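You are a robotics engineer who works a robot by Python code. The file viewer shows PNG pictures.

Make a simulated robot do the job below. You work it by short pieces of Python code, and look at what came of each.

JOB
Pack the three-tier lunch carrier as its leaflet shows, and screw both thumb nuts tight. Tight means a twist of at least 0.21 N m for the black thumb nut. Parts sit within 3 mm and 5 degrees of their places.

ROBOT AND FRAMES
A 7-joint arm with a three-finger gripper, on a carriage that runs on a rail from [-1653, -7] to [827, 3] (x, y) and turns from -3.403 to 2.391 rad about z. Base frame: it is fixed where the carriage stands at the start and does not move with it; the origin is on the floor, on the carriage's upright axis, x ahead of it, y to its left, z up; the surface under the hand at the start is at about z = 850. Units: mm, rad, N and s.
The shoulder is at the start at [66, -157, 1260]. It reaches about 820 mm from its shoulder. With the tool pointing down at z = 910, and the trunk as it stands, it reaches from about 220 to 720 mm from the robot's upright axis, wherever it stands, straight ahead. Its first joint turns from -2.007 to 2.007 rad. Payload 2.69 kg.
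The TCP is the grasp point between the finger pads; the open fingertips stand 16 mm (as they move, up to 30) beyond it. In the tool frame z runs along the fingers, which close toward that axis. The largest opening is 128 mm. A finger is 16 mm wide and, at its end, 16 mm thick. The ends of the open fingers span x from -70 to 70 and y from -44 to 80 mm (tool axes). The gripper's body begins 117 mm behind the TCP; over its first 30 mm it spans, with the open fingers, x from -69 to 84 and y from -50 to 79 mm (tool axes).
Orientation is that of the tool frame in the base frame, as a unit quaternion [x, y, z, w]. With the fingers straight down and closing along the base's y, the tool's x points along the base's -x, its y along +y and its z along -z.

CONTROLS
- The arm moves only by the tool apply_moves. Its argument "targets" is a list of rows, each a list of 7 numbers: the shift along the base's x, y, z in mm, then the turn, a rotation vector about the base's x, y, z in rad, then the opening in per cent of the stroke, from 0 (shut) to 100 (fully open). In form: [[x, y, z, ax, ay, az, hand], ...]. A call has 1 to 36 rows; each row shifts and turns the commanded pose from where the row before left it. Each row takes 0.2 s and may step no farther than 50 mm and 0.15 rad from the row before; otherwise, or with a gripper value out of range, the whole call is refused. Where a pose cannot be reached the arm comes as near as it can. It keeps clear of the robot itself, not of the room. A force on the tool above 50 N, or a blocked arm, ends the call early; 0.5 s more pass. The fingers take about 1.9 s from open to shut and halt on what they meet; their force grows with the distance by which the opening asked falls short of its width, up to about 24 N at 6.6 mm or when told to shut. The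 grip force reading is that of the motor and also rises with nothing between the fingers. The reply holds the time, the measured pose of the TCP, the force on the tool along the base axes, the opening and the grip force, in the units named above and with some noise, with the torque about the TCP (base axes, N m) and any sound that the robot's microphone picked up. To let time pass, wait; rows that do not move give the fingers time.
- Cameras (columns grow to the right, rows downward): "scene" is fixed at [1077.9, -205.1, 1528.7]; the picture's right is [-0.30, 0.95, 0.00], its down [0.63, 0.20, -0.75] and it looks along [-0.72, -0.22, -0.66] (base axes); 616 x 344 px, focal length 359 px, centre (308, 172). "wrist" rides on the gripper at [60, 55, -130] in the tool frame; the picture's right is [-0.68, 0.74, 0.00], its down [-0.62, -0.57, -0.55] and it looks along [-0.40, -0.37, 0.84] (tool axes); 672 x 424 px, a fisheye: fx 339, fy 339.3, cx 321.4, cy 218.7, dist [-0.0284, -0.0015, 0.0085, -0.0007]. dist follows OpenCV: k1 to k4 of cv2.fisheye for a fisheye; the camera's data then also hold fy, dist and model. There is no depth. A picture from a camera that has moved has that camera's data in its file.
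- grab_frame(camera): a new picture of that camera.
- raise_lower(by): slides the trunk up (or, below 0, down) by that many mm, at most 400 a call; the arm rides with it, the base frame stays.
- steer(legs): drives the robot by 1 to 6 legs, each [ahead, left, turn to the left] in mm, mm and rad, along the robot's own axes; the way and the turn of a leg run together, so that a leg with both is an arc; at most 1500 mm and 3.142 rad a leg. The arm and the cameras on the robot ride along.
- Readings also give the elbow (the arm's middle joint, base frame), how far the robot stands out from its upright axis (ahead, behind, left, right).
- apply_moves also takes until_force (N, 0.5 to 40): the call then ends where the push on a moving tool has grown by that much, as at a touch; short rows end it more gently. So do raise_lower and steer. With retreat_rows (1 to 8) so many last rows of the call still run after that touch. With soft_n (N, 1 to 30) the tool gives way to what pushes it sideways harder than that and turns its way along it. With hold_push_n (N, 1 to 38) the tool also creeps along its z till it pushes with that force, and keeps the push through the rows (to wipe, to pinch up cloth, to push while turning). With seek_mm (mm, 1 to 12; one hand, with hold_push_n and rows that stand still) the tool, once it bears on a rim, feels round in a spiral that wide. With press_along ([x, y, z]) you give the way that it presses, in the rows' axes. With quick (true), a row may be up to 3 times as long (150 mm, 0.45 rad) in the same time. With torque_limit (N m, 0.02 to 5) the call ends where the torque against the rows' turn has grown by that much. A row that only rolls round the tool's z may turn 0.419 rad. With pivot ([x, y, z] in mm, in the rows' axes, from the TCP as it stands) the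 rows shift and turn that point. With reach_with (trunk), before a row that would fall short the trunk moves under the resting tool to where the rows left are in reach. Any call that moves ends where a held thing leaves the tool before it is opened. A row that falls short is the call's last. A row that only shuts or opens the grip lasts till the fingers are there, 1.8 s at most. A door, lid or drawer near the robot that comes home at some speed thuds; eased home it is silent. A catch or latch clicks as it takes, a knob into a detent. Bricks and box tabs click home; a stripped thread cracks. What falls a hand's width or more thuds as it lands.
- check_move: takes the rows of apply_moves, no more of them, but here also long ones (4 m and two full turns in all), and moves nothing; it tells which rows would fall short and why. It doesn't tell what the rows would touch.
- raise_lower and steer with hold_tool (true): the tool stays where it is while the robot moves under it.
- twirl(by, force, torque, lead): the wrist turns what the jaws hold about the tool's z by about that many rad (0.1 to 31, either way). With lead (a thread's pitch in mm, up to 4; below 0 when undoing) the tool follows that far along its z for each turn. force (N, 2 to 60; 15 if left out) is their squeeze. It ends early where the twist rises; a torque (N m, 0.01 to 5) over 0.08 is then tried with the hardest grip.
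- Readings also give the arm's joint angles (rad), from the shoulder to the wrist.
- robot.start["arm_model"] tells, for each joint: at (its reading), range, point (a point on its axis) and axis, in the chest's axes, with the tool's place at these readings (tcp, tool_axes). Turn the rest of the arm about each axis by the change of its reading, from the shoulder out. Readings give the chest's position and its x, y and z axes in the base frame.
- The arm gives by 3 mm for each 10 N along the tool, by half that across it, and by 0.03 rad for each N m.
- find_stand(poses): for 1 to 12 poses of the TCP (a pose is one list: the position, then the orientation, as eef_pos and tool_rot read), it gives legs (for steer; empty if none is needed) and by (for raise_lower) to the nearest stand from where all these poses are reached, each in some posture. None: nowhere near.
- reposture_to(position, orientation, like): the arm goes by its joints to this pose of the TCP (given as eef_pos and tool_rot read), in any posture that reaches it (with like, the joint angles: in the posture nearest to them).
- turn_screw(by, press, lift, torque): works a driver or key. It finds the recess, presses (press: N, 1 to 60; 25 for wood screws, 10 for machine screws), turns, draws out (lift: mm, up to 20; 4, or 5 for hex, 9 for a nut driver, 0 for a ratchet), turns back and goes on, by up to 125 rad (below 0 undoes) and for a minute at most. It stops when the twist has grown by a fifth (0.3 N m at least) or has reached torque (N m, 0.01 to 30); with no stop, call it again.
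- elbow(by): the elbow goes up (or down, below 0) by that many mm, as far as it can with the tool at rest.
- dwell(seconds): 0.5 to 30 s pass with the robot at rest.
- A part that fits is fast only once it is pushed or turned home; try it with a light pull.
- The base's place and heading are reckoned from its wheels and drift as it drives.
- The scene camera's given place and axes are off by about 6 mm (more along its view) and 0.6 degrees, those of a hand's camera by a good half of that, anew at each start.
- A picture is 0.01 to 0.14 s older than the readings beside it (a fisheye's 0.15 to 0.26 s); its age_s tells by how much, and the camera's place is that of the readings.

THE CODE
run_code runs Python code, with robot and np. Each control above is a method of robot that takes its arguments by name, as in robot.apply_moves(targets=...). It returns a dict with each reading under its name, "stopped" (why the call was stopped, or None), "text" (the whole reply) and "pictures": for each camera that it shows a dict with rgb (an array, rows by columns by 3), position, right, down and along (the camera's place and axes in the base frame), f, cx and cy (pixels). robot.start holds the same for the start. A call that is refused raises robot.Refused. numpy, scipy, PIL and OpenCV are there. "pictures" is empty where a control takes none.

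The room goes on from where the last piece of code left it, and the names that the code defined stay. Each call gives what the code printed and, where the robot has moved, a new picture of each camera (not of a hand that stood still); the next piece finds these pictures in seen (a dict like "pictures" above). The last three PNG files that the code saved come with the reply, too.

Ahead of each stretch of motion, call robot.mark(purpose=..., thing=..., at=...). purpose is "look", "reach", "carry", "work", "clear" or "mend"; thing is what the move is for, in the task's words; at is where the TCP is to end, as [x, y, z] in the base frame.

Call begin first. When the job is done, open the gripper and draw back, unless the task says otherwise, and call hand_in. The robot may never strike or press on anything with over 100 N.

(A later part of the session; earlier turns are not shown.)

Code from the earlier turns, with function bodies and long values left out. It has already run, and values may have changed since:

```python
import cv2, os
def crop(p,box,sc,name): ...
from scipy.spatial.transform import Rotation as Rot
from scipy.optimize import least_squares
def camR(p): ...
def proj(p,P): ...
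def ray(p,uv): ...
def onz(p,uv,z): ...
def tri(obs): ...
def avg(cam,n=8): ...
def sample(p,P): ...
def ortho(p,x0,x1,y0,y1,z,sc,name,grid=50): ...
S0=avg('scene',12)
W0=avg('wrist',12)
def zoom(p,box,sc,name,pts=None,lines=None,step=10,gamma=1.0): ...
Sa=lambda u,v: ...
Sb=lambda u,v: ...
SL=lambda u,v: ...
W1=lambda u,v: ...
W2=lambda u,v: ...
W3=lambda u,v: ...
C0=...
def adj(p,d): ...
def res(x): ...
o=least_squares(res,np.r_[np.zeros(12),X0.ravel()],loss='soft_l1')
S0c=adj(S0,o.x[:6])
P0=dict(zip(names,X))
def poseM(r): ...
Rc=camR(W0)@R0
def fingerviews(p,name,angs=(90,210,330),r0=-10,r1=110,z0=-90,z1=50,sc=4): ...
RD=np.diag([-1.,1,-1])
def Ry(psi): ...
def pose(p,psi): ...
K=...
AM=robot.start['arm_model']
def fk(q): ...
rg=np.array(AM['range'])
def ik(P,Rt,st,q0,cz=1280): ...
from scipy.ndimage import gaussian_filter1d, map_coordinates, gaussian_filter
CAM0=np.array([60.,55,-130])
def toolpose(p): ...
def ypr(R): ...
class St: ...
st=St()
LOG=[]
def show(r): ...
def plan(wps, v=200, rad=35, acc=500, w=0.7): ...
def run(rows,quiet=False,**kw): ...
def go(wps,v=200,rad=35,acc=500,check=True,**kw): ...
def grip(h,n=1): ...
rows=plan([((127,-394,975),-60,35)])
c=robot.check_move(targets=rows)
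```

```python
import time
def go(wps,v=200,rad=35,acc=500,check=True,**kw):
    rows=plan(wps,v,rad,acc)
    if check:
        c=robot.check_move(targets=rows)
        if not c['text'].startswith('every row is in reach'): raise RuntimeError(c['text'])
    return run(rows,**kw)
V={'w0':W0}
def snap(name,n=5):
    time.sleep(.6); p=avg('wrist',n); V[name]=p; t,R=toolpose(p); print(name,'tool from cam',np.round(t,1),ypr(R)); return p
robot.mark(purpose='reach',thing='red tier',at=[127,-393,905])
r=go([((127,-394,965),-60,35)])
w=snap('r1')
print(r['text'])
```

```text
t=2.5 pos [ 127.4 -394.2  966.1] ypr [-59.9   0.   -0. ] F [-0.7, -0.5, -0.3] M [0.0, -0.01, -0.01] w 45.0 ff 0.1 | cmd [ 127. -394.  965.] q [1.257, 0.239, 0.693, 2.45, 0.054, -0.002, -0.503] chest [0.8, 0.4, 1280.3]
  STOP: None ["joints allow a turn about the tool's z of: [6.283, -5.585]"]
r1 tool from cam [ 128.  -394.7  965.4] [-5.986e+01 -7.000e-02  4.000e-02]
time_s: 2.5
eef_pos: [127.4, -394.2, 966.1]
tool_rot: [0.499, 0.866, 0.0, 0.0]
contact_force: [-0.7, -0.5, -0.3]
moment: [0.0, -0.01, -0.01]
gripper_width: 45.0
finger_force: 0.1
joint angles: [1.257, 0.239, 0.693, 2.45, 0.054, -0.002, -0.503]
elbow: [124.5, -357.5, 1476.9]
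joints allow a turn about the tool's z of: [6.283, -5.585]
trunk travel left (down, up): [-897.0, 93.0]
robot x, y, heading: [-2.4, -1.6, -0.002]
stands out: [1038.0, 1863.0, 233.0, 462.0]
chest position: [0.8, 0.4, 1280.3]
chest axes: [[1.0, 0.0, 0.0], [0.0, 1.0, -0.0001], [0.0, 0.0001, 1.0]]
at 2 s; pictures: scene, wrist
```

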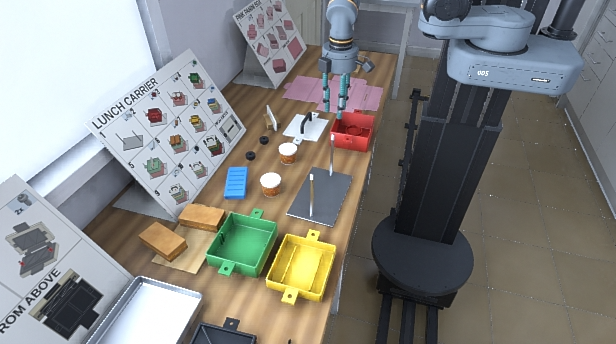

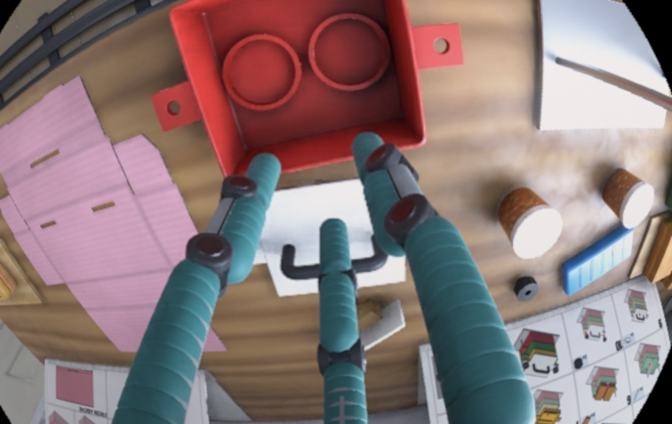

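```python
np.set_printoptions(suppress=True,linewidth=160)
def fkb(r):
    p,R,_=fk(np.array(r['joint angles'])); A=np.array(r['chest axes']).T; return A@p+r['chest position'],A@R
for rr in(robot.start,r):
    p,R=fkb(rr);print(np.round(p,1),ypr(R),rr['eef_pos'])
print(np.round(toolpose(W0)[0],1),ypr(toolpose(W0)[1]))
for i in range(3):
    time.sleep(.3);p=robot.grab_frame(camera='wrist')['pictures']['wrist'];print(p['position'],p['along'],p['age_s'])
print(seen['wrist']['position'],seen['wrist']['along'])
w=snap('r1',8)
zoom(w,(130,0,480,300),4,'a.png',pts=list(P0.values()))
zoom(w,(400,0,672,424),3.5,'b.png',pts=list(P0.values()))
ortho(w,-20,480,-700,-250,854,2.8,'c.png')
```

```text
[ 104.4 -419.8 1164.6] [ 0.06 -0.01 -0.01] [103.7, -418.8, 1163.9]
[ 127.7 -393.6  965.7] [-59.92   0.    -0.02] [127.4, -394.2, 966.1]
[ 103.8 -420.6 1163. ] [-0.  0.  0.]
[ 145.3 -315.3 1095.5] [-0.1174 -0.5349 -0.8367] 0.244
[ 145.3 -315.3 1095.5] [-0.1174 -0.5349 -0.8367] 0.244
[ 145.3 -315.3 1095.5] [-0.1174 -0.5349 -0.8367] 0.244
[ 145.3 -315.3 1095.5] [-0.1174 -0.5349 -0.8367]
r1 tool from cam [ 128.  -394.7  965.4] [-59.86  -0.07   0.04]
at 2 s; pictures: a.png, b.png, c.png
```

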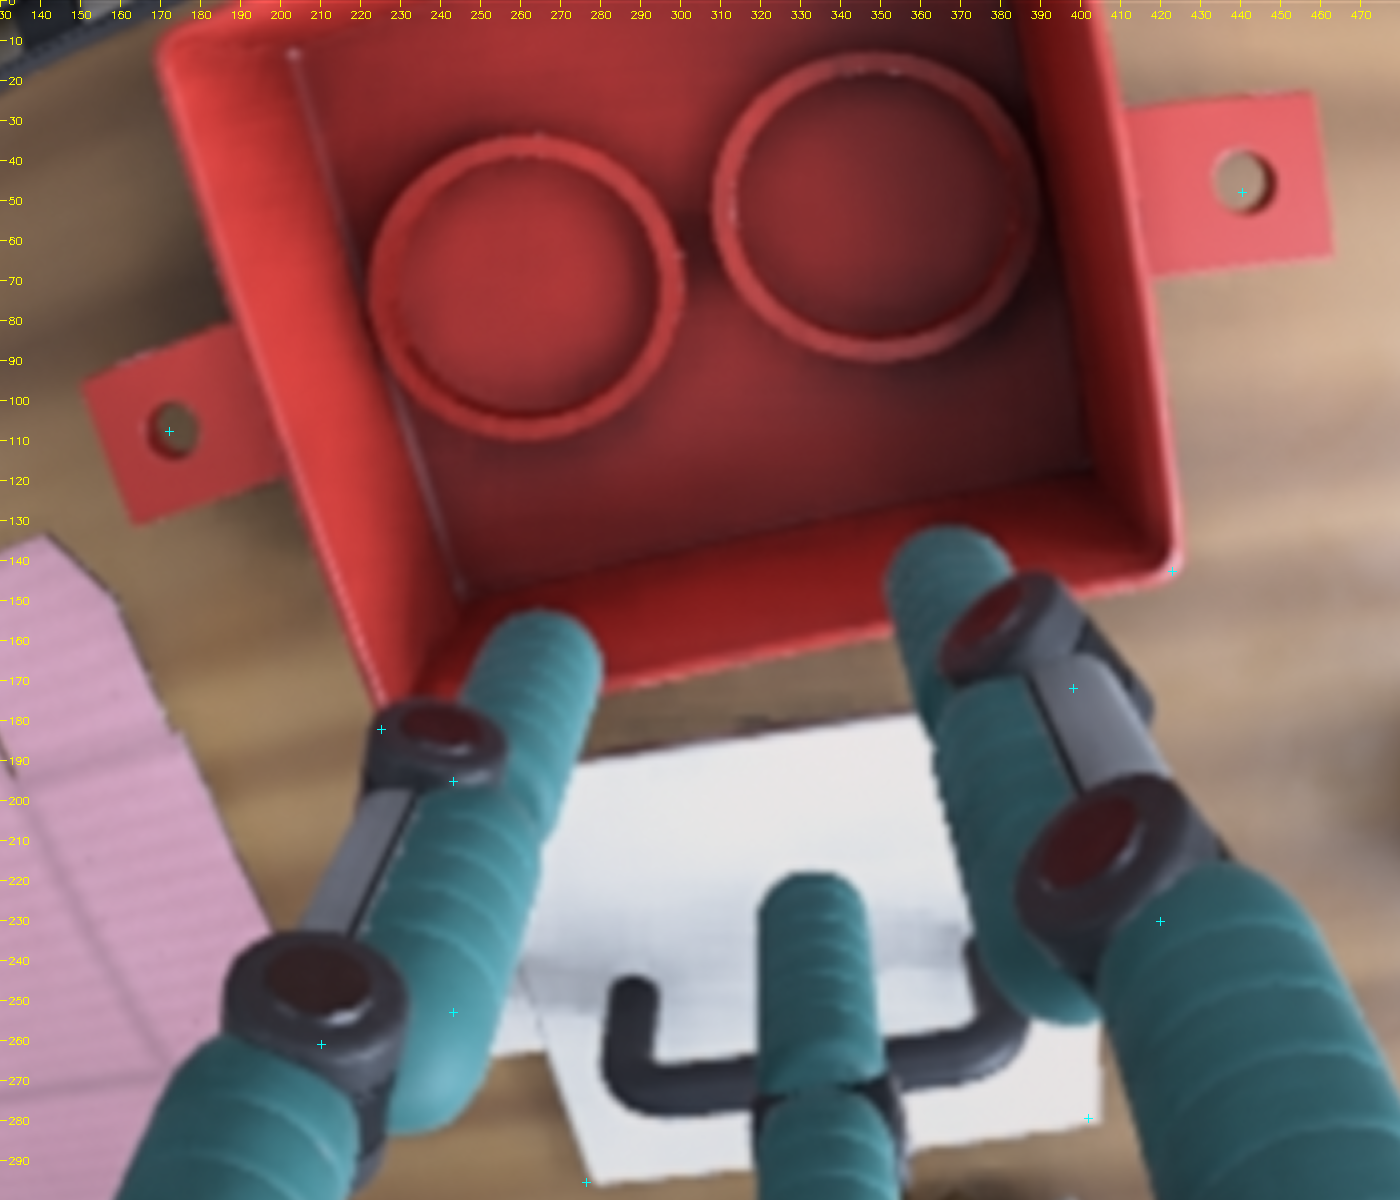

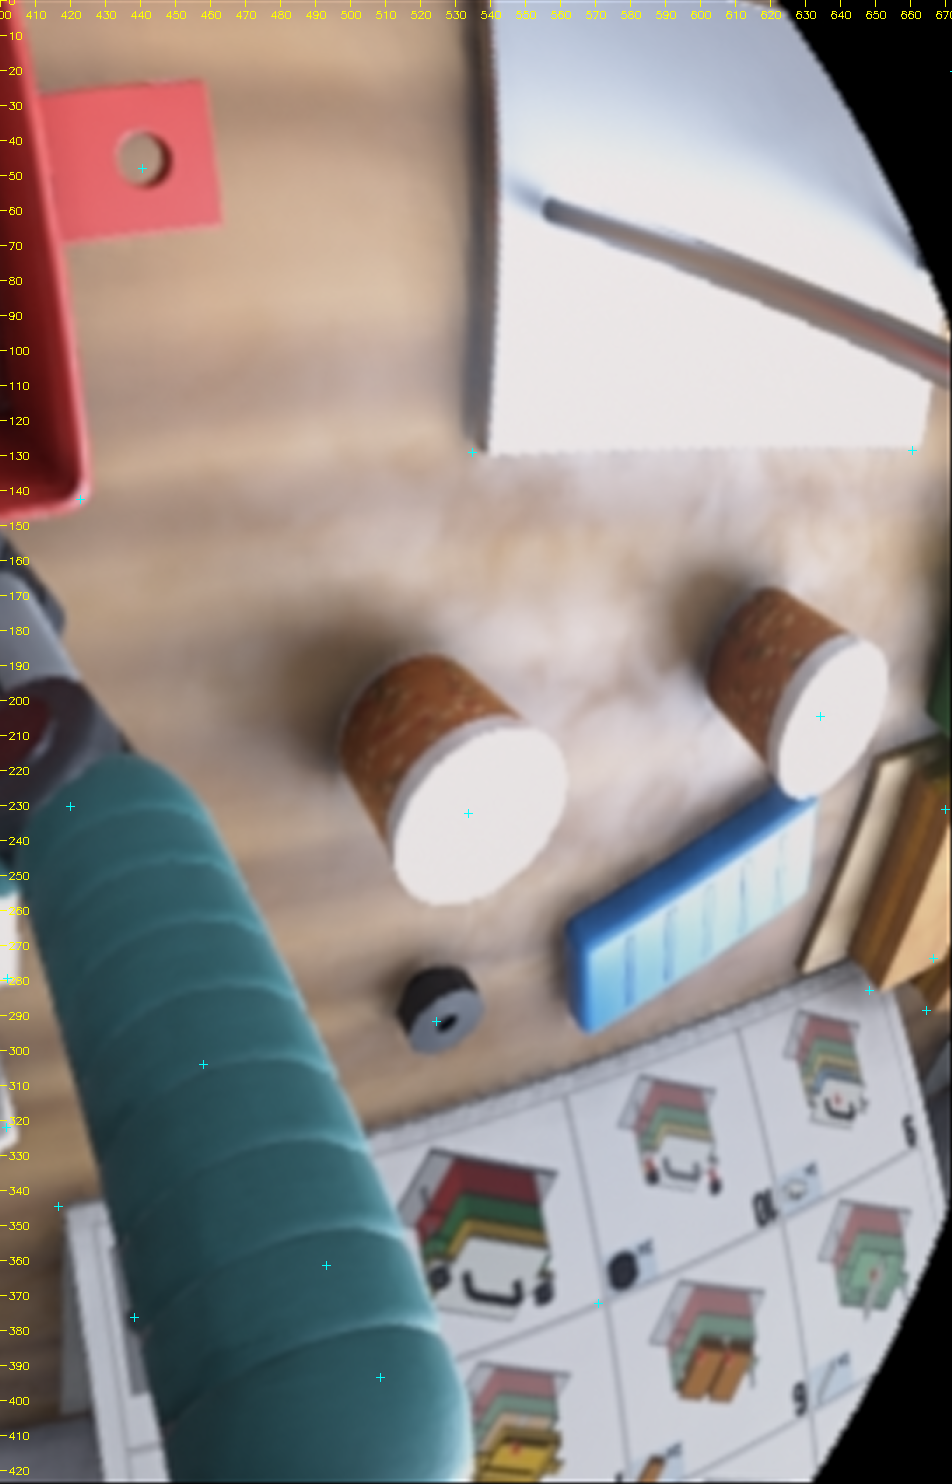

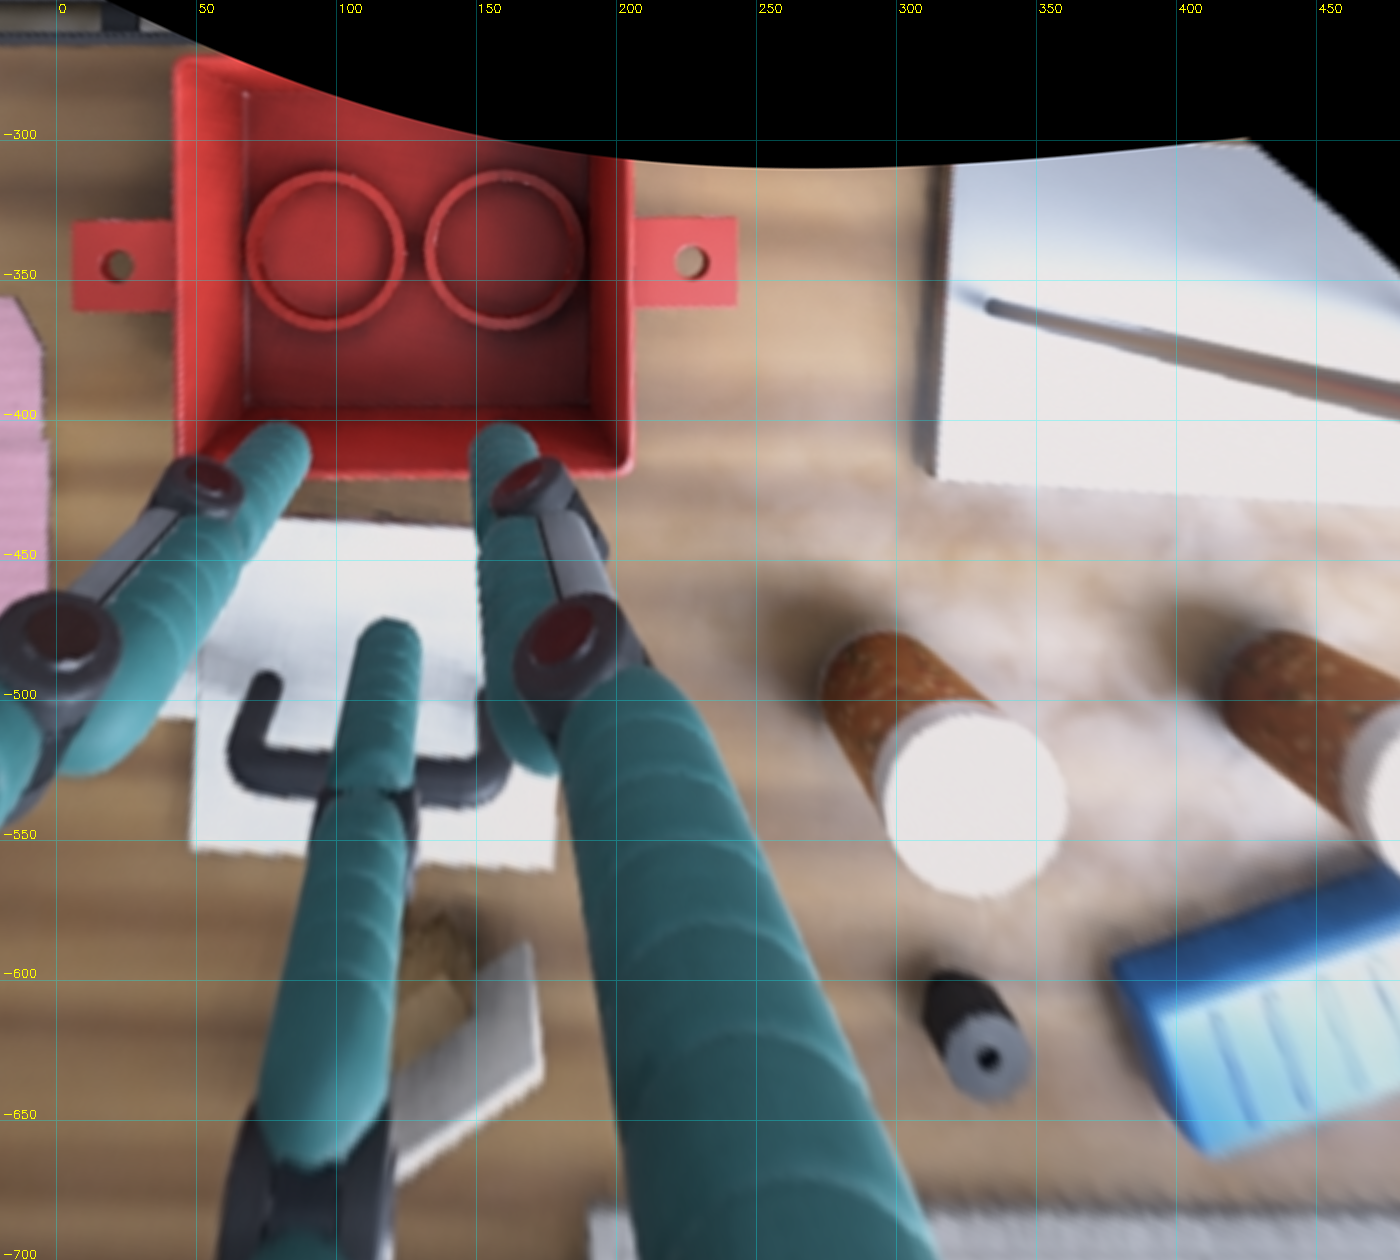

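```python
def circ(c,r,a0=0,a1=360,n=40,R=None):
    a=np.radians(np.linspace(a0,a1,n)); P=np.stack([r*np.cos(a),r*np.sin(a),0*a],-1)
    return (P if R is None else P@R.T)+np.asarray(c,float)
def seg(a,b,n=14,m=.08): 
    a=np.asarray(a,float);b=np.asarray(b,float);return a+np.linspace(m,1-m,n)[:,None]*(b-a)
def normals(p,Ls):
    U=[];N=[]
    for L in Ls:
        uv=proj(p,L);t=np.gradient(uv,axis=0);t/=np.linalg.norm(t,axis=1,keepdims=True)+1e-9;U.append(uv);N.append(np.stack([-t[:,1],t[:,0]],1))
    return np.concatenate(U),np.concatenate(N)
def findedges(p,Ls,k=3,thr=4):
    U,N=normals(p,Ls);s=np.arange(-k-1,k+1.01,.2);T=np.stack([N[:,1],-N[:,0]],1)
    rgb=np.asarray(p['rgb'],np.float32);pr=0
    for o in(-.7,0,.7):
        Q=(U[:,None]+o*T[:,None]+s[None,:,None]*N[:,None]).astype(np.float32)
        pr=pr+cv2.remap(rgb,Q[...,0],Q[...,1],cv2.INTER_CUBIC)/3
    g=np.linalg.norm(gaussian_filter1d(pr,2.5,axis=1,order=1),axis=2)*5
    g=g[:,5:-5];s=s[5:-5];i=np.argmax(g*np.exp(-.5*(s/(1.5*k))**2),1);m=g[np.arange(len(i)),i]
    ok=(m>thr)&(i>0)&(i<len(s)-1)&(U[:,0]>k+1)&(U[:,1]>k+1)&(U[:,0]<rgb.shape[1]-k-2)&(U[:,1]<rgb.shape[0]-k-2)
    return U+s[i][:,None]*N,N,ok
def edgefit(views,x0,ks=(4,2,1.5),sig=None,verbose=True):
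    # views: list of (picture or fn(x)->picture, fn(x,p)->polylines)
    x0=np.array(x0,float);x=x0.copy();pic=lambda p,x:p(x) if callable(p) else p
    for k in ks:
        E=[findedges(pic(p,x),f(x,pic(p,x)),k) for p,f in views]
        def res(y):
            e=[(((proj(pic(p,y),np.concatenate(f(y,pic(p,y))))-Q)*N).sum(1))[ok] for (p,f),(Q,N,ok) in zip(views,E)]
            if sig is not None: e.append(.3*(y-x0)/np.asarray(sig))
            return np.concatenate(e)
        o=least_squares(res,x,loss='cauchy',f_scale=.5,diff_step=None);x=o.x
    if verbose: print('fit',np.round(x,2),'n',len(o.fun),'med',round(float(np.median(abs(o.fun))),2))
    return x
def sil(p,a,rho,z0,z1,n=10,a1=None,sides=(1,-1)):
    out=[];a=np.asarray(a,float)[:2];a1=a if a1 is None else np.asarray(a1,float)[:2]
    d=np.asarray(p['position'])[:2]-a;L=np.linalg.norm(d);ang=np.arctan2(d[1],d[0]);b=np.arccos(min(rho/L,1))
    for s in sides:
        q=rho*np.array([np.cos(ang+s*b),np.sin(ang+s*b)]);out.append(seg(np.r_[a+q,z0],np.r_[a1+q,z1],n,0))
    return out
MNT=np.zeros(6)
def intool(p,m=None):
    q=dict(p);q['position']=CAM0.copy();q['right'],q['down'],q['along']=Rc;return adj(q,MNT if m is None else m)
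def placed(p,t,R,m=None):
    q=intool(p,m);q['position']=t+R@q['position']
    for k in('right','down','along'):q[k]=R@q[k]
    return q
def fing(r,a): return r*np.array([np.cos(np.radians(a)),np.sin(np.radians(a))])
def fmodel(p,r,rho,zt):
    L=[]
    for a in(90,210,330): L+=sil(p,fing(r,a),rho,zt-(14 if a!=210 else 36),zt-5)
    return L
mv=lambda x:np.r_[x[0],x[1],0,x[2:5]/1000]
x=edgefit([(lambda x:intool(W0,mv(x)),lambda x,p:fmodel(p,64.2+x[5],x[6],16)),(lambda x:intool(V['r1'],mv(x)),lambda x,p:fmodel(p,22.5+x[5],x[6],30))],[0,0,0,0,0,8,8],ks=(7,4,2),sig=[2.5,2.5,5,5,5,1,1])
FX=x
a=zoom(intool(W0,mv(x)),(130,70,500,360),3.6,'a.png',lines=fmodel(intool(W0,mv(x)),64.2+x[5],x[6],16)+[circ(np.r_[fing(64.2+x[5],a),16],6) for a in(90,210,330)])
a=zoom(intool(V['r1'],mv(x)),(200,110,440,300),5.5,'b.png',lines=fmodel(intool(W0,mv(x)),22.5+x[5],x[6],30)+[circ(np.r_[fing(22.5+x[5],a),30],6) for a in(90,210,330)])
```

```text
fit [ 0.31 -0.76 -1.31 -2.73 -4.29  8.21  7.95] n 127 med 0.21
at 2 s; pictures: a.png, b.png
```

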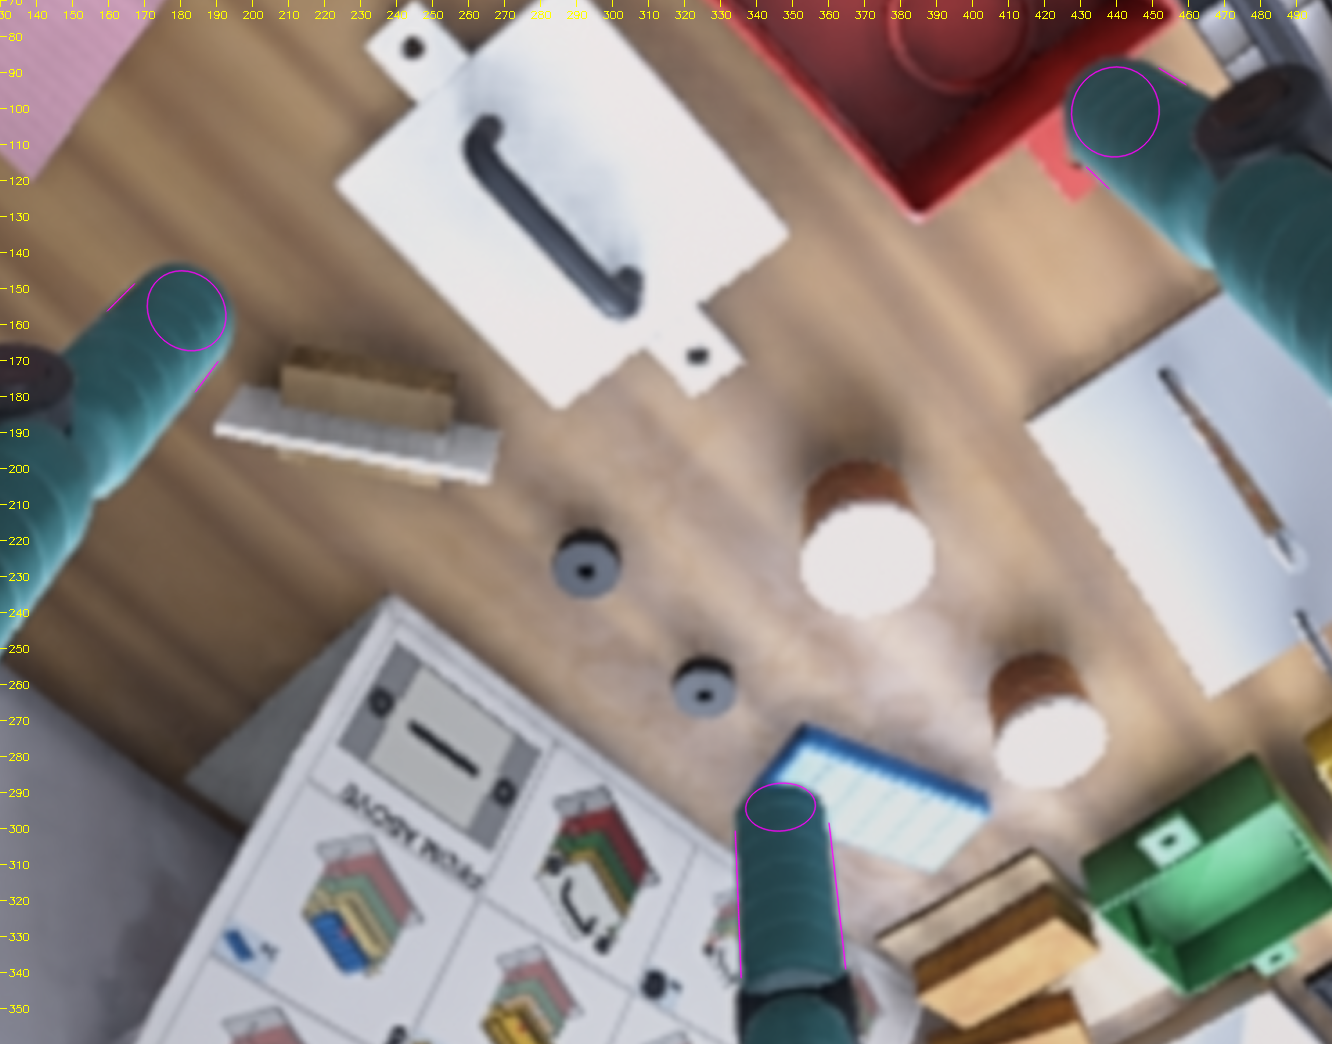

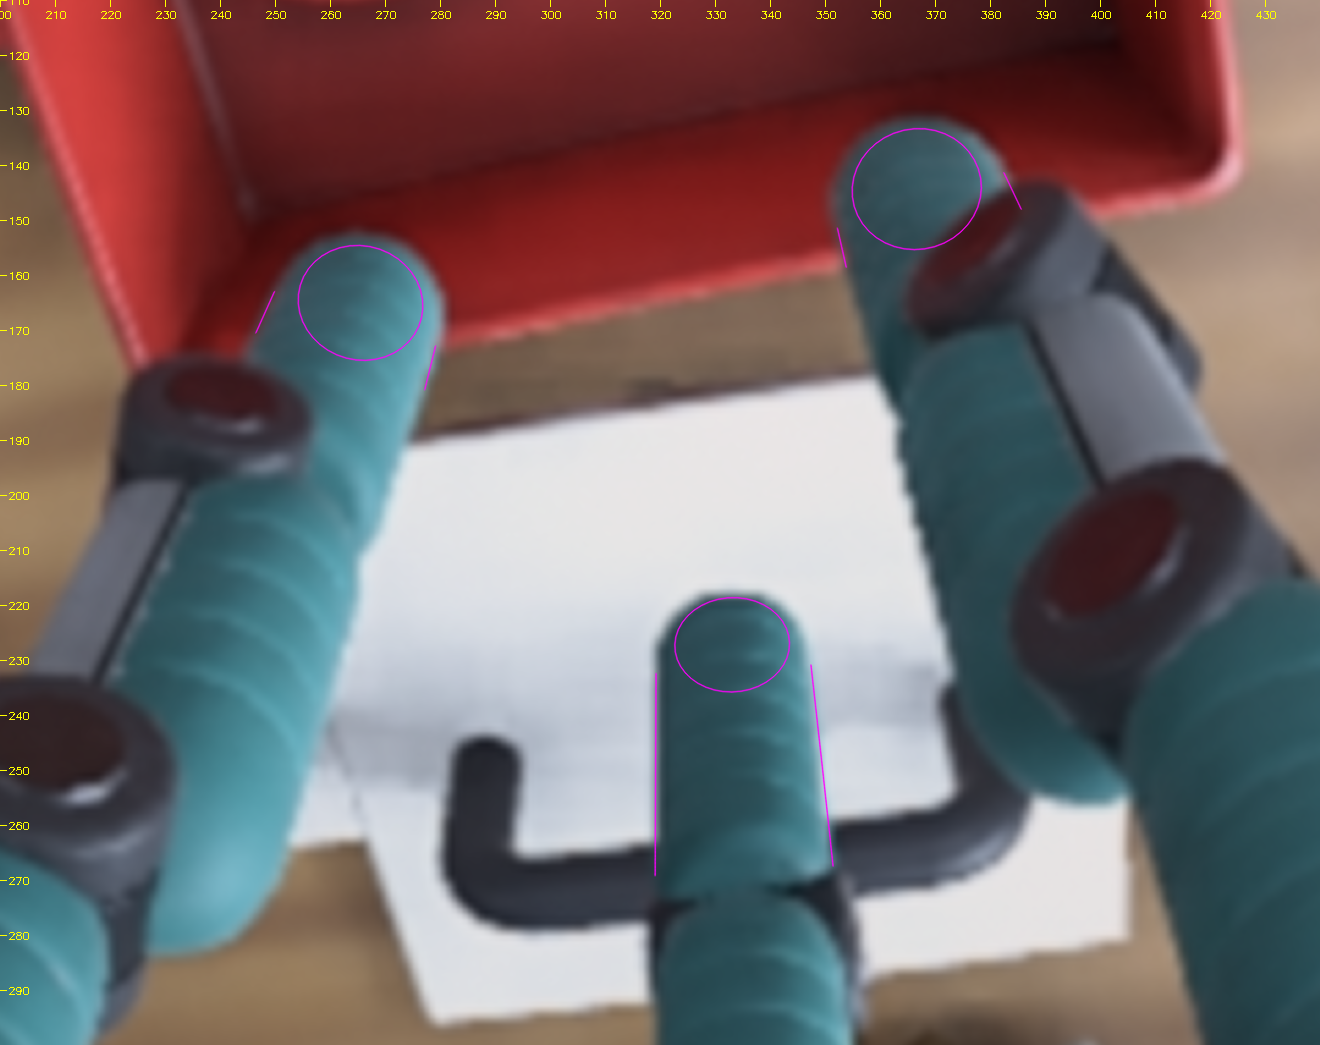

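```python
TP={}
def bestpose(r,p):
    t1,R1=poseM(r);t2,R2=toolpose(p);t3,R3=fkb(r)
    return .35*t1+.25*t2+.4*t3,Rot.from_matrix(np.array([R1,R2,R3])).mean().as_matrix()
TP['w0']=bestpose(robot.start,W0);TP['r1']=bestpose(st.r,V['r1'])
def cam(n): return placed(V[n],*TP[n])
def snap(name,n=6):
    p=avg('wrist',n); V[name]=p; TP[name]=bestpose(st.r,p); print(name,'tool',np.round(TP[name][0],1),ypr(TP[name][1])); return cam(name)
OBS=[]  # view,name,uv,sigma
for n,(a,b) in C0.items():
    sg=.3 if ('h-' in n or 'h+' in n or 'nut' in n or 'pot' in n or 'Ln' in n) and n!='redh+' else .8
    if n=='Lg1': continue
    OBS+= [('S',n,a,sg),('w0',n,b,sg)]
A_=lambda u,v:np.array([130+u/4,v/4]);B_=lambda u,v:np.array([400+u/3.5,v/3.5])
for n,uv,sg in[('redh-',A_(172,431),.4),('redh+',A_(1244,183),.4),('lid--',A_(594,1186),.7),('lid+-',A_(1101,1124),.7),('base--',B_(488,455),.8),('base+-',B_(921,448),.8),('pot1',B_(480,816),.8),('pot2',B_(833,720),.8),('nut2',B_(446,1022),.4),('Lb-',B_(67,1207),1),('Lg2',B_(604,1297),1),('div+',B_(18,1142),1.5)]: OBS.append(('r1',n,uv,sg))
FE=[]
for n,wd,zt in(('w0',128.4,16),('r1',45,30)):
    p=intool(V[n],mv(FX));FE.append((wd,zt,findedges(p,fmodel(p,wd/2+FX[5],FX[6],zt),2)))
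SADJ=o.x[:6].copy() if False else np.array([-.6,3.1,1,-.0021,.0013,-.015])
LM=dict(P0);ZPRI={'pink':(851,2)};DV={}
def BA(verbose=True):
    global MNT,SADJ,S0c
    cnt={}
    for v,n,uv,sg in OBS: cnt[n]=cnt.get(n,0)+1
    ns=[n for n in cnt if cnt[n]>1];vs=sorted({v for v,*_ in OBS if v!='S'})
    G={v:[(ns.index(n),uv,sg) for vv,n,uv,sg in OBS if vv==v and n in ns] for v in vs+['S']}
    G={v:(np.array([g[0] for g in G[v]]),np.array([g[1] for g in G[v]]),np.array([g[2] for g in G[v]])) for v in G}
    k0=14+6*len(vs);sc=np.array([1,1,1,1e-3,1e-3,1e-3])
    def res(x,parts=False):
        m=x[:6]*sc;X=x[k0:].reshape(-1,3);e=[x[:6]/[2.5,2.5,2.5,5,5,5],x[6:12]/[5,5,5,9,9,9],(x[12:14]-8)/.3]
        for wd,zt,(Q,N,ok) in FE:
            p=intool(W0,m);e.append((((proj(p,np.concatenate(fmodel(p,wd/2+x[12],x[13],zt)))-Q)*N).sum(1))[ok]/1.0)
        out={}
        for i,v in enumerate(vs+['S']):
            if v=='S':p=adj(S0,x[6:12]*sc)
            else:
                d=x[14+6*i:20+6*i];e.append(d/[.35,.35,.35,.8,.8,.8]);p=placed(V[v],TP[v][0]+d[:3],Rot.from_rotvec(d[3:]*1e-3).as_matrix()@TP[v][1],m)
            I,UV,SG=G[v];rr=proj(p,X[I])-UV;out[v]=rr;e.append((rr/SG[:,None]).ravel())
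        e.append([(X[ns.index(n),2]-z)/s for n,(z,s) in ZPRI.items() if n in ns])
        return out if parts else np.concatenate(e)
    o=least_squares(res,np.r_[MNT/sc,SADJ/sc,8.1,8,np.zeros(6*len(vs)),np.array([LM[n] for n in ns]).ravel()],loss='soft_l1')
    MNT=o.x[:6]*sc;SADJ=o.x[6:12]*sc;S0c=adj(S0,SADJ);LM.update(zip(ns,o.x[k0:].reshape(-1,3)))
    sd=np.sqrt(np.diag(np.linalg.inv(o.jac.T@o.jac)))
    print('mount',np.round(o.x[:6],2),'+-',np.round(sd[:6],2),'scene',np.round(o.x[6:12],1),np.round(o.x[12:14],2),'cost',round(o.cost,1))
    for i,v in enumerate(vs): DV[v]=o.x[14+6*i:20+6*i]
    for v,rr in res(o.x,True).items(): print(v,'rms',np.round(np.sqrt((rr**2).mean()),2),np.round(DV.get(v,0),1),[(ns[i],np.round(q,1)) for i,q in zip(G[v][0],rr) if np.hypot(*q)>1.3])
BA()
for n in LM: print(n,np.round(LM[n],1),end='; ')
print()
def rz(d): return Rot.from_euler('z',d,degrees=True).as_matrix()
def ears(c,R,hs=82,rh=5,eo=96,ew=13,n=14):
    L=[]
    for s in(1,-1):
        L+=[circ((s*hs,0,0),rh,n=30),seg((s*eo,-ew,0),(s*eo,ew,0)),seg((s*68,ew,0),(s*eo,ew,0)),seg((s*68,-ew,0),(s*eo,-ew,0))]
    return [l@R.T+c for l in L]
w=cam('r1')
x=edgefit([(w,lambda x,p:ears(x[:3],rz(x[3]),82,x[4],x[5],x[6]))],[127.5,-338.5,901,.4,5,96,13])
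ortho(w,25,235,-410,-270,x[2],6,'a.png',10)
```

```text
mount [ 0.22 -0.31  2.02  2.35 -3.23 -3.77] +- [0.45 0.38 2.72 2.06 2.58 1.86] scene [ -0.4   4.8   4.    0.5   0.6 -12. ] [8.12 7.92] cost 22.1
r1 rms 0.52 [-0.1 -0.  -0.1  0.1  0.1 -0.2] [('div+', array([-0.8, -1.8]))]
w0 rms 0.27 [ 0.1 -0.   0.  -0.  -0.2  0.1] [('redh+', array([-0.3, -1.8]))]
S rms 0.25 0 []
lidh- [  34.2 -490.7  856.2]; lidh+ [ 196.9 -499.8  856.4]; lid-+ [  54.8 -432.9  855.9]; lid-- [  48.6 -550.9  856.8]; lid+- [ 177.  -558.4  855.9]; lid++ [ 182.7 -439.7  854.2]; redh- [  46.2 -339.5  901.9]; redh+ [ 208.8 -337.8  903.4]; red-- [  64.5 -396.8  904.8]; red+- [ 192.8 -396.3  904.9]; red++ [ 189.3 -279.3  904.8]; nut1 [ 234.8 -598.3  868.8]; nut2 [ 320.6 -607.6  868.6]; pot1 [ 294.8 -497.3  894.3]; pot2 [ 436.2 -496.2  894.5]; base-- [ 308.9 -418.   859. ]; base+- [ 506.4 -429.5  859.5]; base++ [ 513.  -307.4  859.8]; rod1top [ 328.8 -357.9  996.3]; grh- [ 550.4 -487.6  890.9]; grh+ [ 714.3 -487.2  890.7]; yeh- [ 563.7 -342.3  876.4]; gr-- [ 569.7 -545.1  893.4]; gr+- [ 695.5 -545.1  893.2]; gr++ [ 696.3 -428.4  893.4]; gr-+ [ 569.1 -427.7  894.3]; s1-+ [ 562.8 -566.1  888. ]; s1++ [ 612.9 -563.3  886.8]; s1+- [ 619.1 -661.9  888.2]; s1-- [ 567.9 -663.6  887.5]; s2-+ [ 670.4 -609.1  888.3]; s2++ [ 719.4 -623.1  888.1]; s2+- [ 691.9 -718.   888.6]; s2-- [ 642.5 -703.5  888.8]; Lb- [ 190.4 -679.   855.9]; Lt- [ 189.2 -829.3 1114. ]; pink [  -4.5 -496.8  851.5]; div- [  76.8 -647.7  891.6]; div+ [ 168.8 -582.6  891.5]; Ln- [ 211.2 -702.4  895.9]; Ln+ [ 285.9 -702.3  895.1]; Lg1 [ 297.8 -728.9  934.4]; Lg2 [ 399.2 -726.5  938.2]; 
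fit [ 127.89 -338.54  901.29    0.63    4.72   94.77   12.82] n 144 med 0.14
at 2 s; pictures: a.png
```

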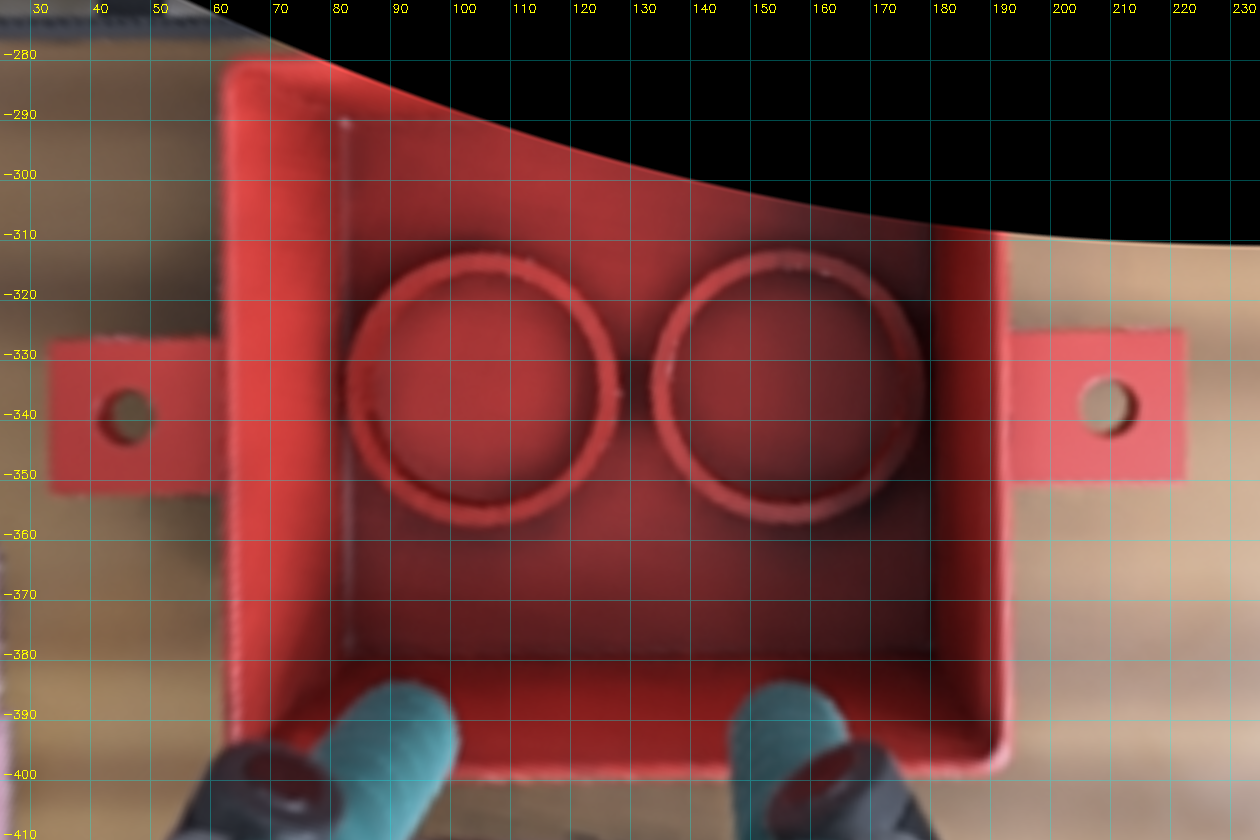

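```python
def show(r):
    t,R=poseM(r); t3,_=fkb(r); s='t=%.1f pos %s fk %s cmd %s ypr %s F %s M %s w %.1f ff %.1f'%(r['time_s'],t,np.round(t3,1),np.round(st.p,1),ypr(R),r['contact_force'],r['moment'],r['gripper_width'],r['finger_force'])
    print(s,'q',r['joint angles'],'cz',r['chest position'][2])
    extra=[l for l in r['text'].split('\n') if l.split(':')[0] not in('time_s','eef_pos','tool_rot','contact_force','moment','gripper_width','finger_force','joint angles','elbow','trunk travel left (down, up)','robot x, y, heading','stands out','chest position','chest axes',"joints allow a turn about the tool's z of")]
    if r['stopped'] or extra: print('  STOP:',r['stopped'],extra)
robot.mark(purpose='reach',thing='red tier',at=[128.5,-394.5,906])
go([((128.5,-394.5,906),-59.4,35)],v=90)
w=snap('r2')
x=edgefit([(w,lambda x,p:ears(x[:3],rz(x[3]),82,x[4],x[5],x[6]))],[127.9,-338.5,901.3,.6,4.72,94.8,12.8])
ortho(w,25,235,-410,-270,x[2]+2.5,6,'a.png',10)
```

```text
t=4.0 pos [ 128.5 -395.4  907.1] fk [ 128.4 -394.8  906.9] cmd [ 128.5 -394.5  906. ] ypr [-59.33  -0.01   0.26] F [-0.2, 0.0, 0.7] M [-0.01, 0.01, 0.03] w 44.4 ff 0.1 q [1.229, 0.281, 0.935, 2.37, 0.049, -0.185, -0.428] cz 1280.3
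r2 tool [ 128.5 -395.2  906.6] [-59.42  -0.04   0.22]
fit [ 127.43 -338.21  900.85    0.66    4.82   94.94   12.87] n 144 med 0.12
at 4 s; pictures: scene, wrist, a.png
```

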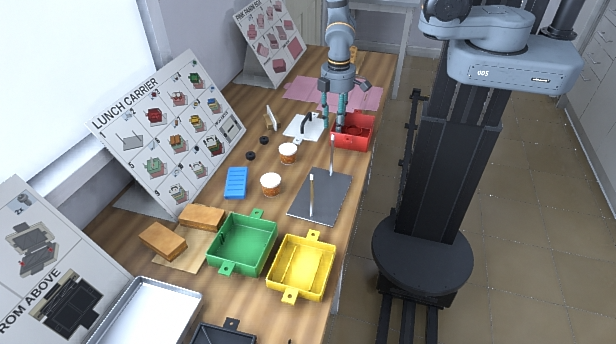

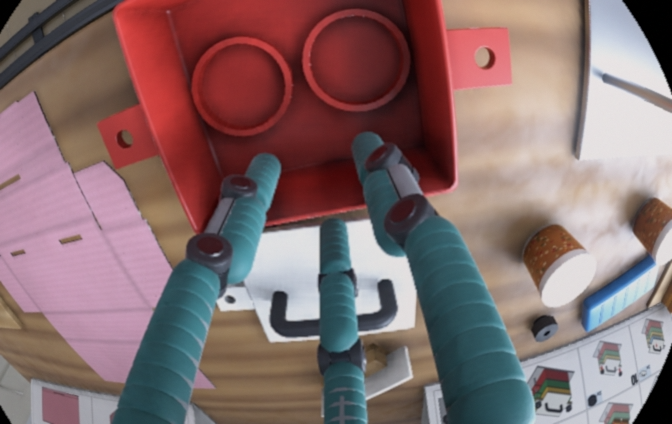

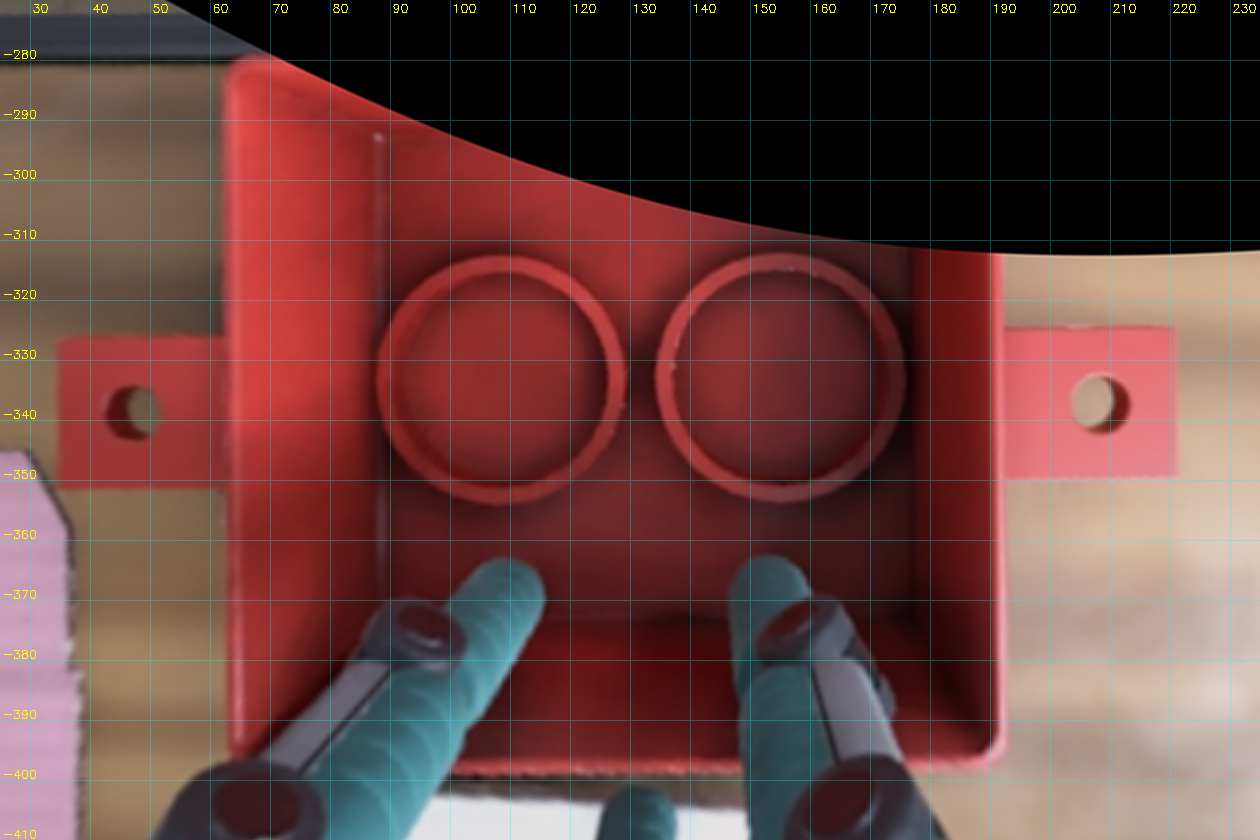

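```python
grip(0)
EAR=(82,4.8,94.9,12.87)
def rxyz(a,b,c): return Rot.from_euler('xyz',[a,b,c],degrees=True).as_matrix()
def tiermodel(c,R,rim=2.5,hx=65,hy=60):
    L=ears(np.zeros(3),np.eye(3),*EAR)
    L+=[seg((-hx,-52,rim),(-hx,-16,rim)),seg((-hx,16,rim),(-hx,52,rim)),seg((hx,-52,rim),(hx,-16,rim)),seg((hx,15,rim),(hx,25,rim),6),seg((38,-hy,rim),(58,-hy,rim),10),seg((-42,-hy,rim),(-58,-hy,rim),10)]
    return [l@R.T+c for l in L]
def rings(c,R,dz,rc,ro,ri):
    return [circ((s*rc,0,dz),r,n=36)@R.T+c for s in(1,-1) for r in(ro,ri)]
# shape from the two standing views
f=lambda o:(lambda x,p:tiermodel(x[o:o+3],rz(x[6]),x[7],x[8],x[9])[:12]+[seg((-20,-x[9],x[7]),(14,-x[9],x[7]))@rz(x[6]).T+x[o:o+3]]+rings(x[o:o+3],rz(x[6]),*x[10:14]))
sh=edgefit([(cam('r1'),f(0)),(cam('r2'),f(3))],[127.9,-338.5,901.3,127.4,-338.2,900.9,.63,2.5,65.3,60.3,-44,31,28,24.5],ks=(3,2,1.5))
w=snap('r3')
def fitred(w,x0,ks=(8,4,2,1.5)):
    return edgefit([(w,lambda x,p:tiermodel(x[:3],rxyz(*x[3:6]),*sh[7:10])+rings(x[:3],rxyz(*x[3:6]),*sh[10:14]))],x0,ks=ks)
x=fitred(w,[127.4,-338.2,900.9,0,0,.63],(4,2,1.5))
robot.mark(purpose='carry',thing='red tier',at=[406.5,-419,913])
go([((128.5,-394.5,940),)],v=90)
w=snap('r4')
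x=fitred(w,x+[0,0,34,0,0,0],(4,2,1.5))
zoom(w,(80,0,540,280),3,'a.png',lines=tiermodel(x[:3],rxyz(*x[3:6]),*sh[7:10])+rings(x[:3],rxyz(*x[3:6]),*sh[10:14]))
```

```text
t=5.0 pos [ 128.6 -395.8  906.7] fk [ 128.4 -394.9  906.4] cmd [ 128.5 -394.5  906. ] ypr [-59.33   0.1    0.06] F [-0.9, 1.2, -0.1] M [-0.11, 0.02, 0.01] w 8.8 ff 24.1 q [1.229, 0.281, 0.937, 2.37, 0.051, -0.188, -0.428] cz 1280.3
  STOP: None ['mean force: [-0.04, -0.05, 0.12]']
fit [ 127.97 -338.6   901.09  127.55 -338.27  900.93    0.62    3.83   64.01   59.78  -38.25   30.6    27.19   23.63] n 663 med 0.12
r3 tool [ 128.5 -395.5  906.1] [-59.43   0.01   0.12]
fit [ 127.74 -339.58  901.22   -0.14    0.14    0.59] n 340 med 0.13
t=6.1 pos [ 128.1 -395.1  940.5] fk [ 129.3 -393.5  940.3] cmd [ 128.5 -394.5  940. ] ypr [-59.33   0.1    0.06] F [-1.2, -0.9, -1.9] M [-0.07, 0.0, -0.01] w 8.3 ff 23.5 q [1.232, 0.272, 0.799, 2.421, 0.026, -0.087, -0.45] cz 1280.3
r4 tool [ 128.6 -394.4  940.2] [-59.34   0.07   0.11]
fit [ 127.68 -338.48  935.6     0.07    0.11    0.65] n 337 med 0.11
at 6 s; pictures: scene, wrist, a.png
```

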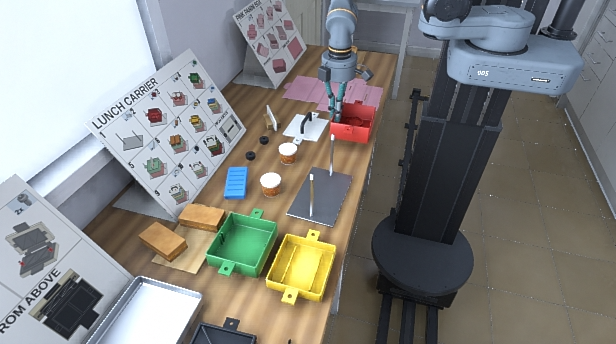

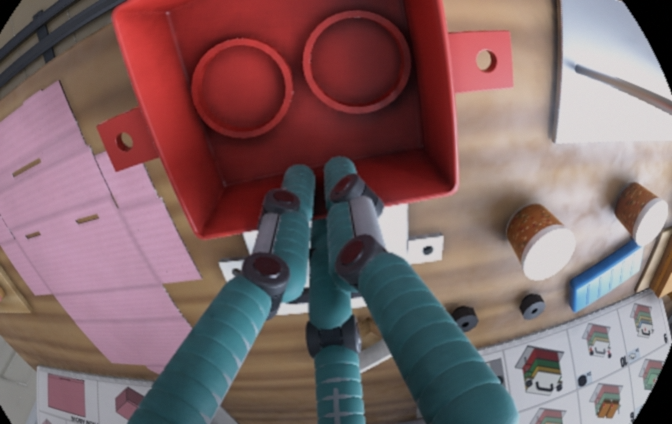

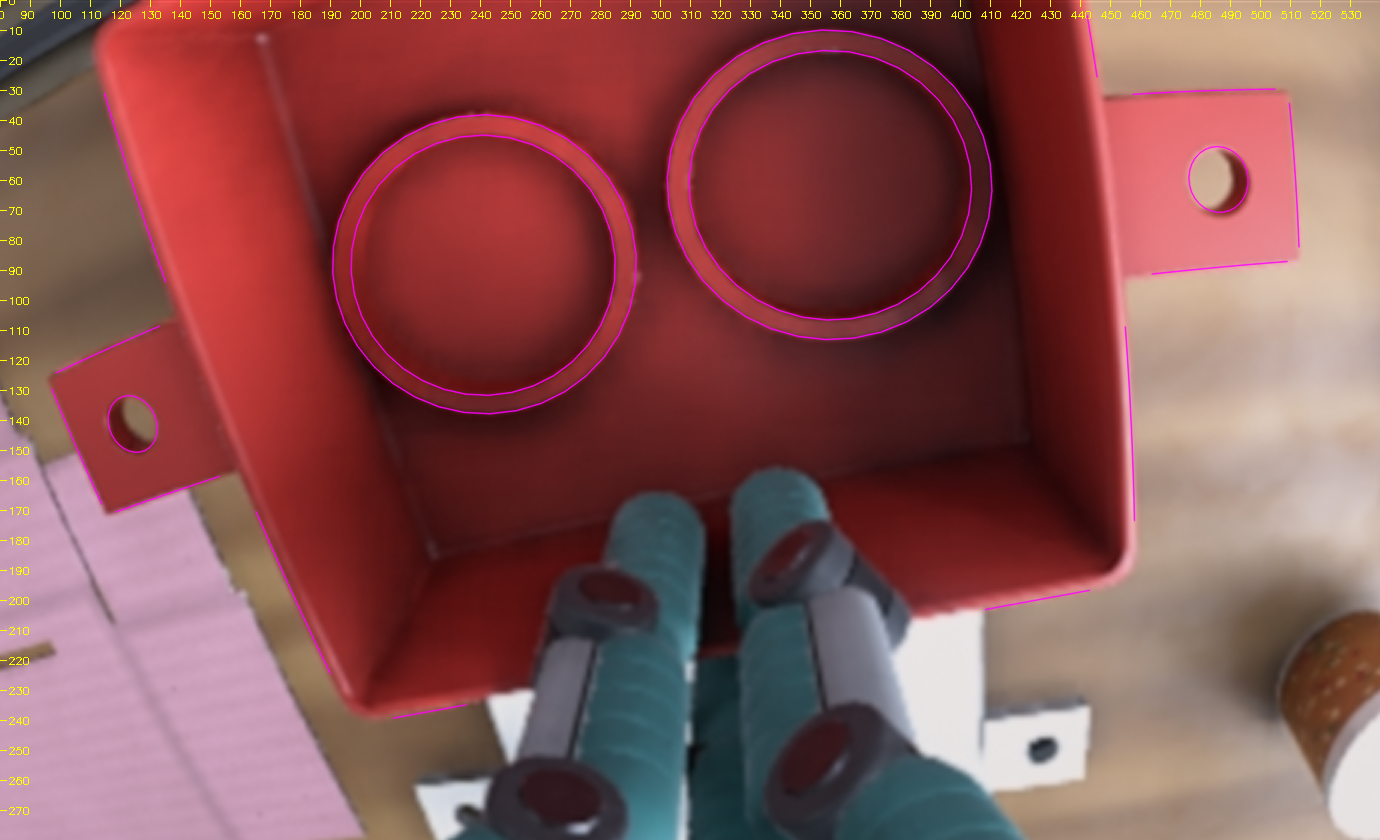

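```python
def inhand(n,x): t,R=TP[n]; return R.T@(x[:3]-t),R.T@rxyz(*x[3:6])
HELD=inhand('r4',x);print(HELD[0])
go([((135,-395,990),),((185,-400,1058),-60.5)],v=160)
w=snap('r5')
def rodxy(x): return [x[:2]+s*82*np.array([np.cos(np.radians(x[3])),np.sin(np.radians(x[3]))]) for s in(-1,1)]
def rect(hx,hy,z=0,which=(0,1,2,3),n=14,m=.08):
    c=[(-hx,-hy,z),(hx,-hy,z),(hx,hy,z),(-hx,hy,z)];return [seg(c[i],c[(i+1)%4],n,m) for i in which]
def basem(x,p,edges=(0,1,2,3),rods=((0,865,990),(1,865,990))):
    L=[l@rz(x[3]).T+x[:3] for l in rect(x[4],x[5],0,edges)]
    for i,z0,z1 in rods: L+=sil(p,rodxy(x)[i],x[6],z0,z1,16)
    return L
xb=np.array([411.3,-362.8,858,-3.4,99,61,3])
zoom(w,(420,0,672,220),5.5,'a.png',lines=basem(xb,w))
zoom(w,(420,0,672,220),5.5,'b.png')
```

```text
[48.54386479 27.68020437  4.74111146]
t=7.7 pos [ 184.8 -401.7 1057.4] fk [ 185.1 -400.1 1057.8] cmd [ 185. -400. 1058.] ypr [-60.41   0.1    0.06] F [0.6, 0.7, -1.5] M [-0.06, -0.03, -0.01] w 8.3 ff 23.6 q [1.143, 0.199, 0.37, 2.344, -0.133, 0.499, -0.408] cz 1280.3
r5 tool [ 184.8 -400.6 1057.2] [-60.42   0.16   0.14]
at 8 s; pictures: scene, wrist, a.png, b.png
```

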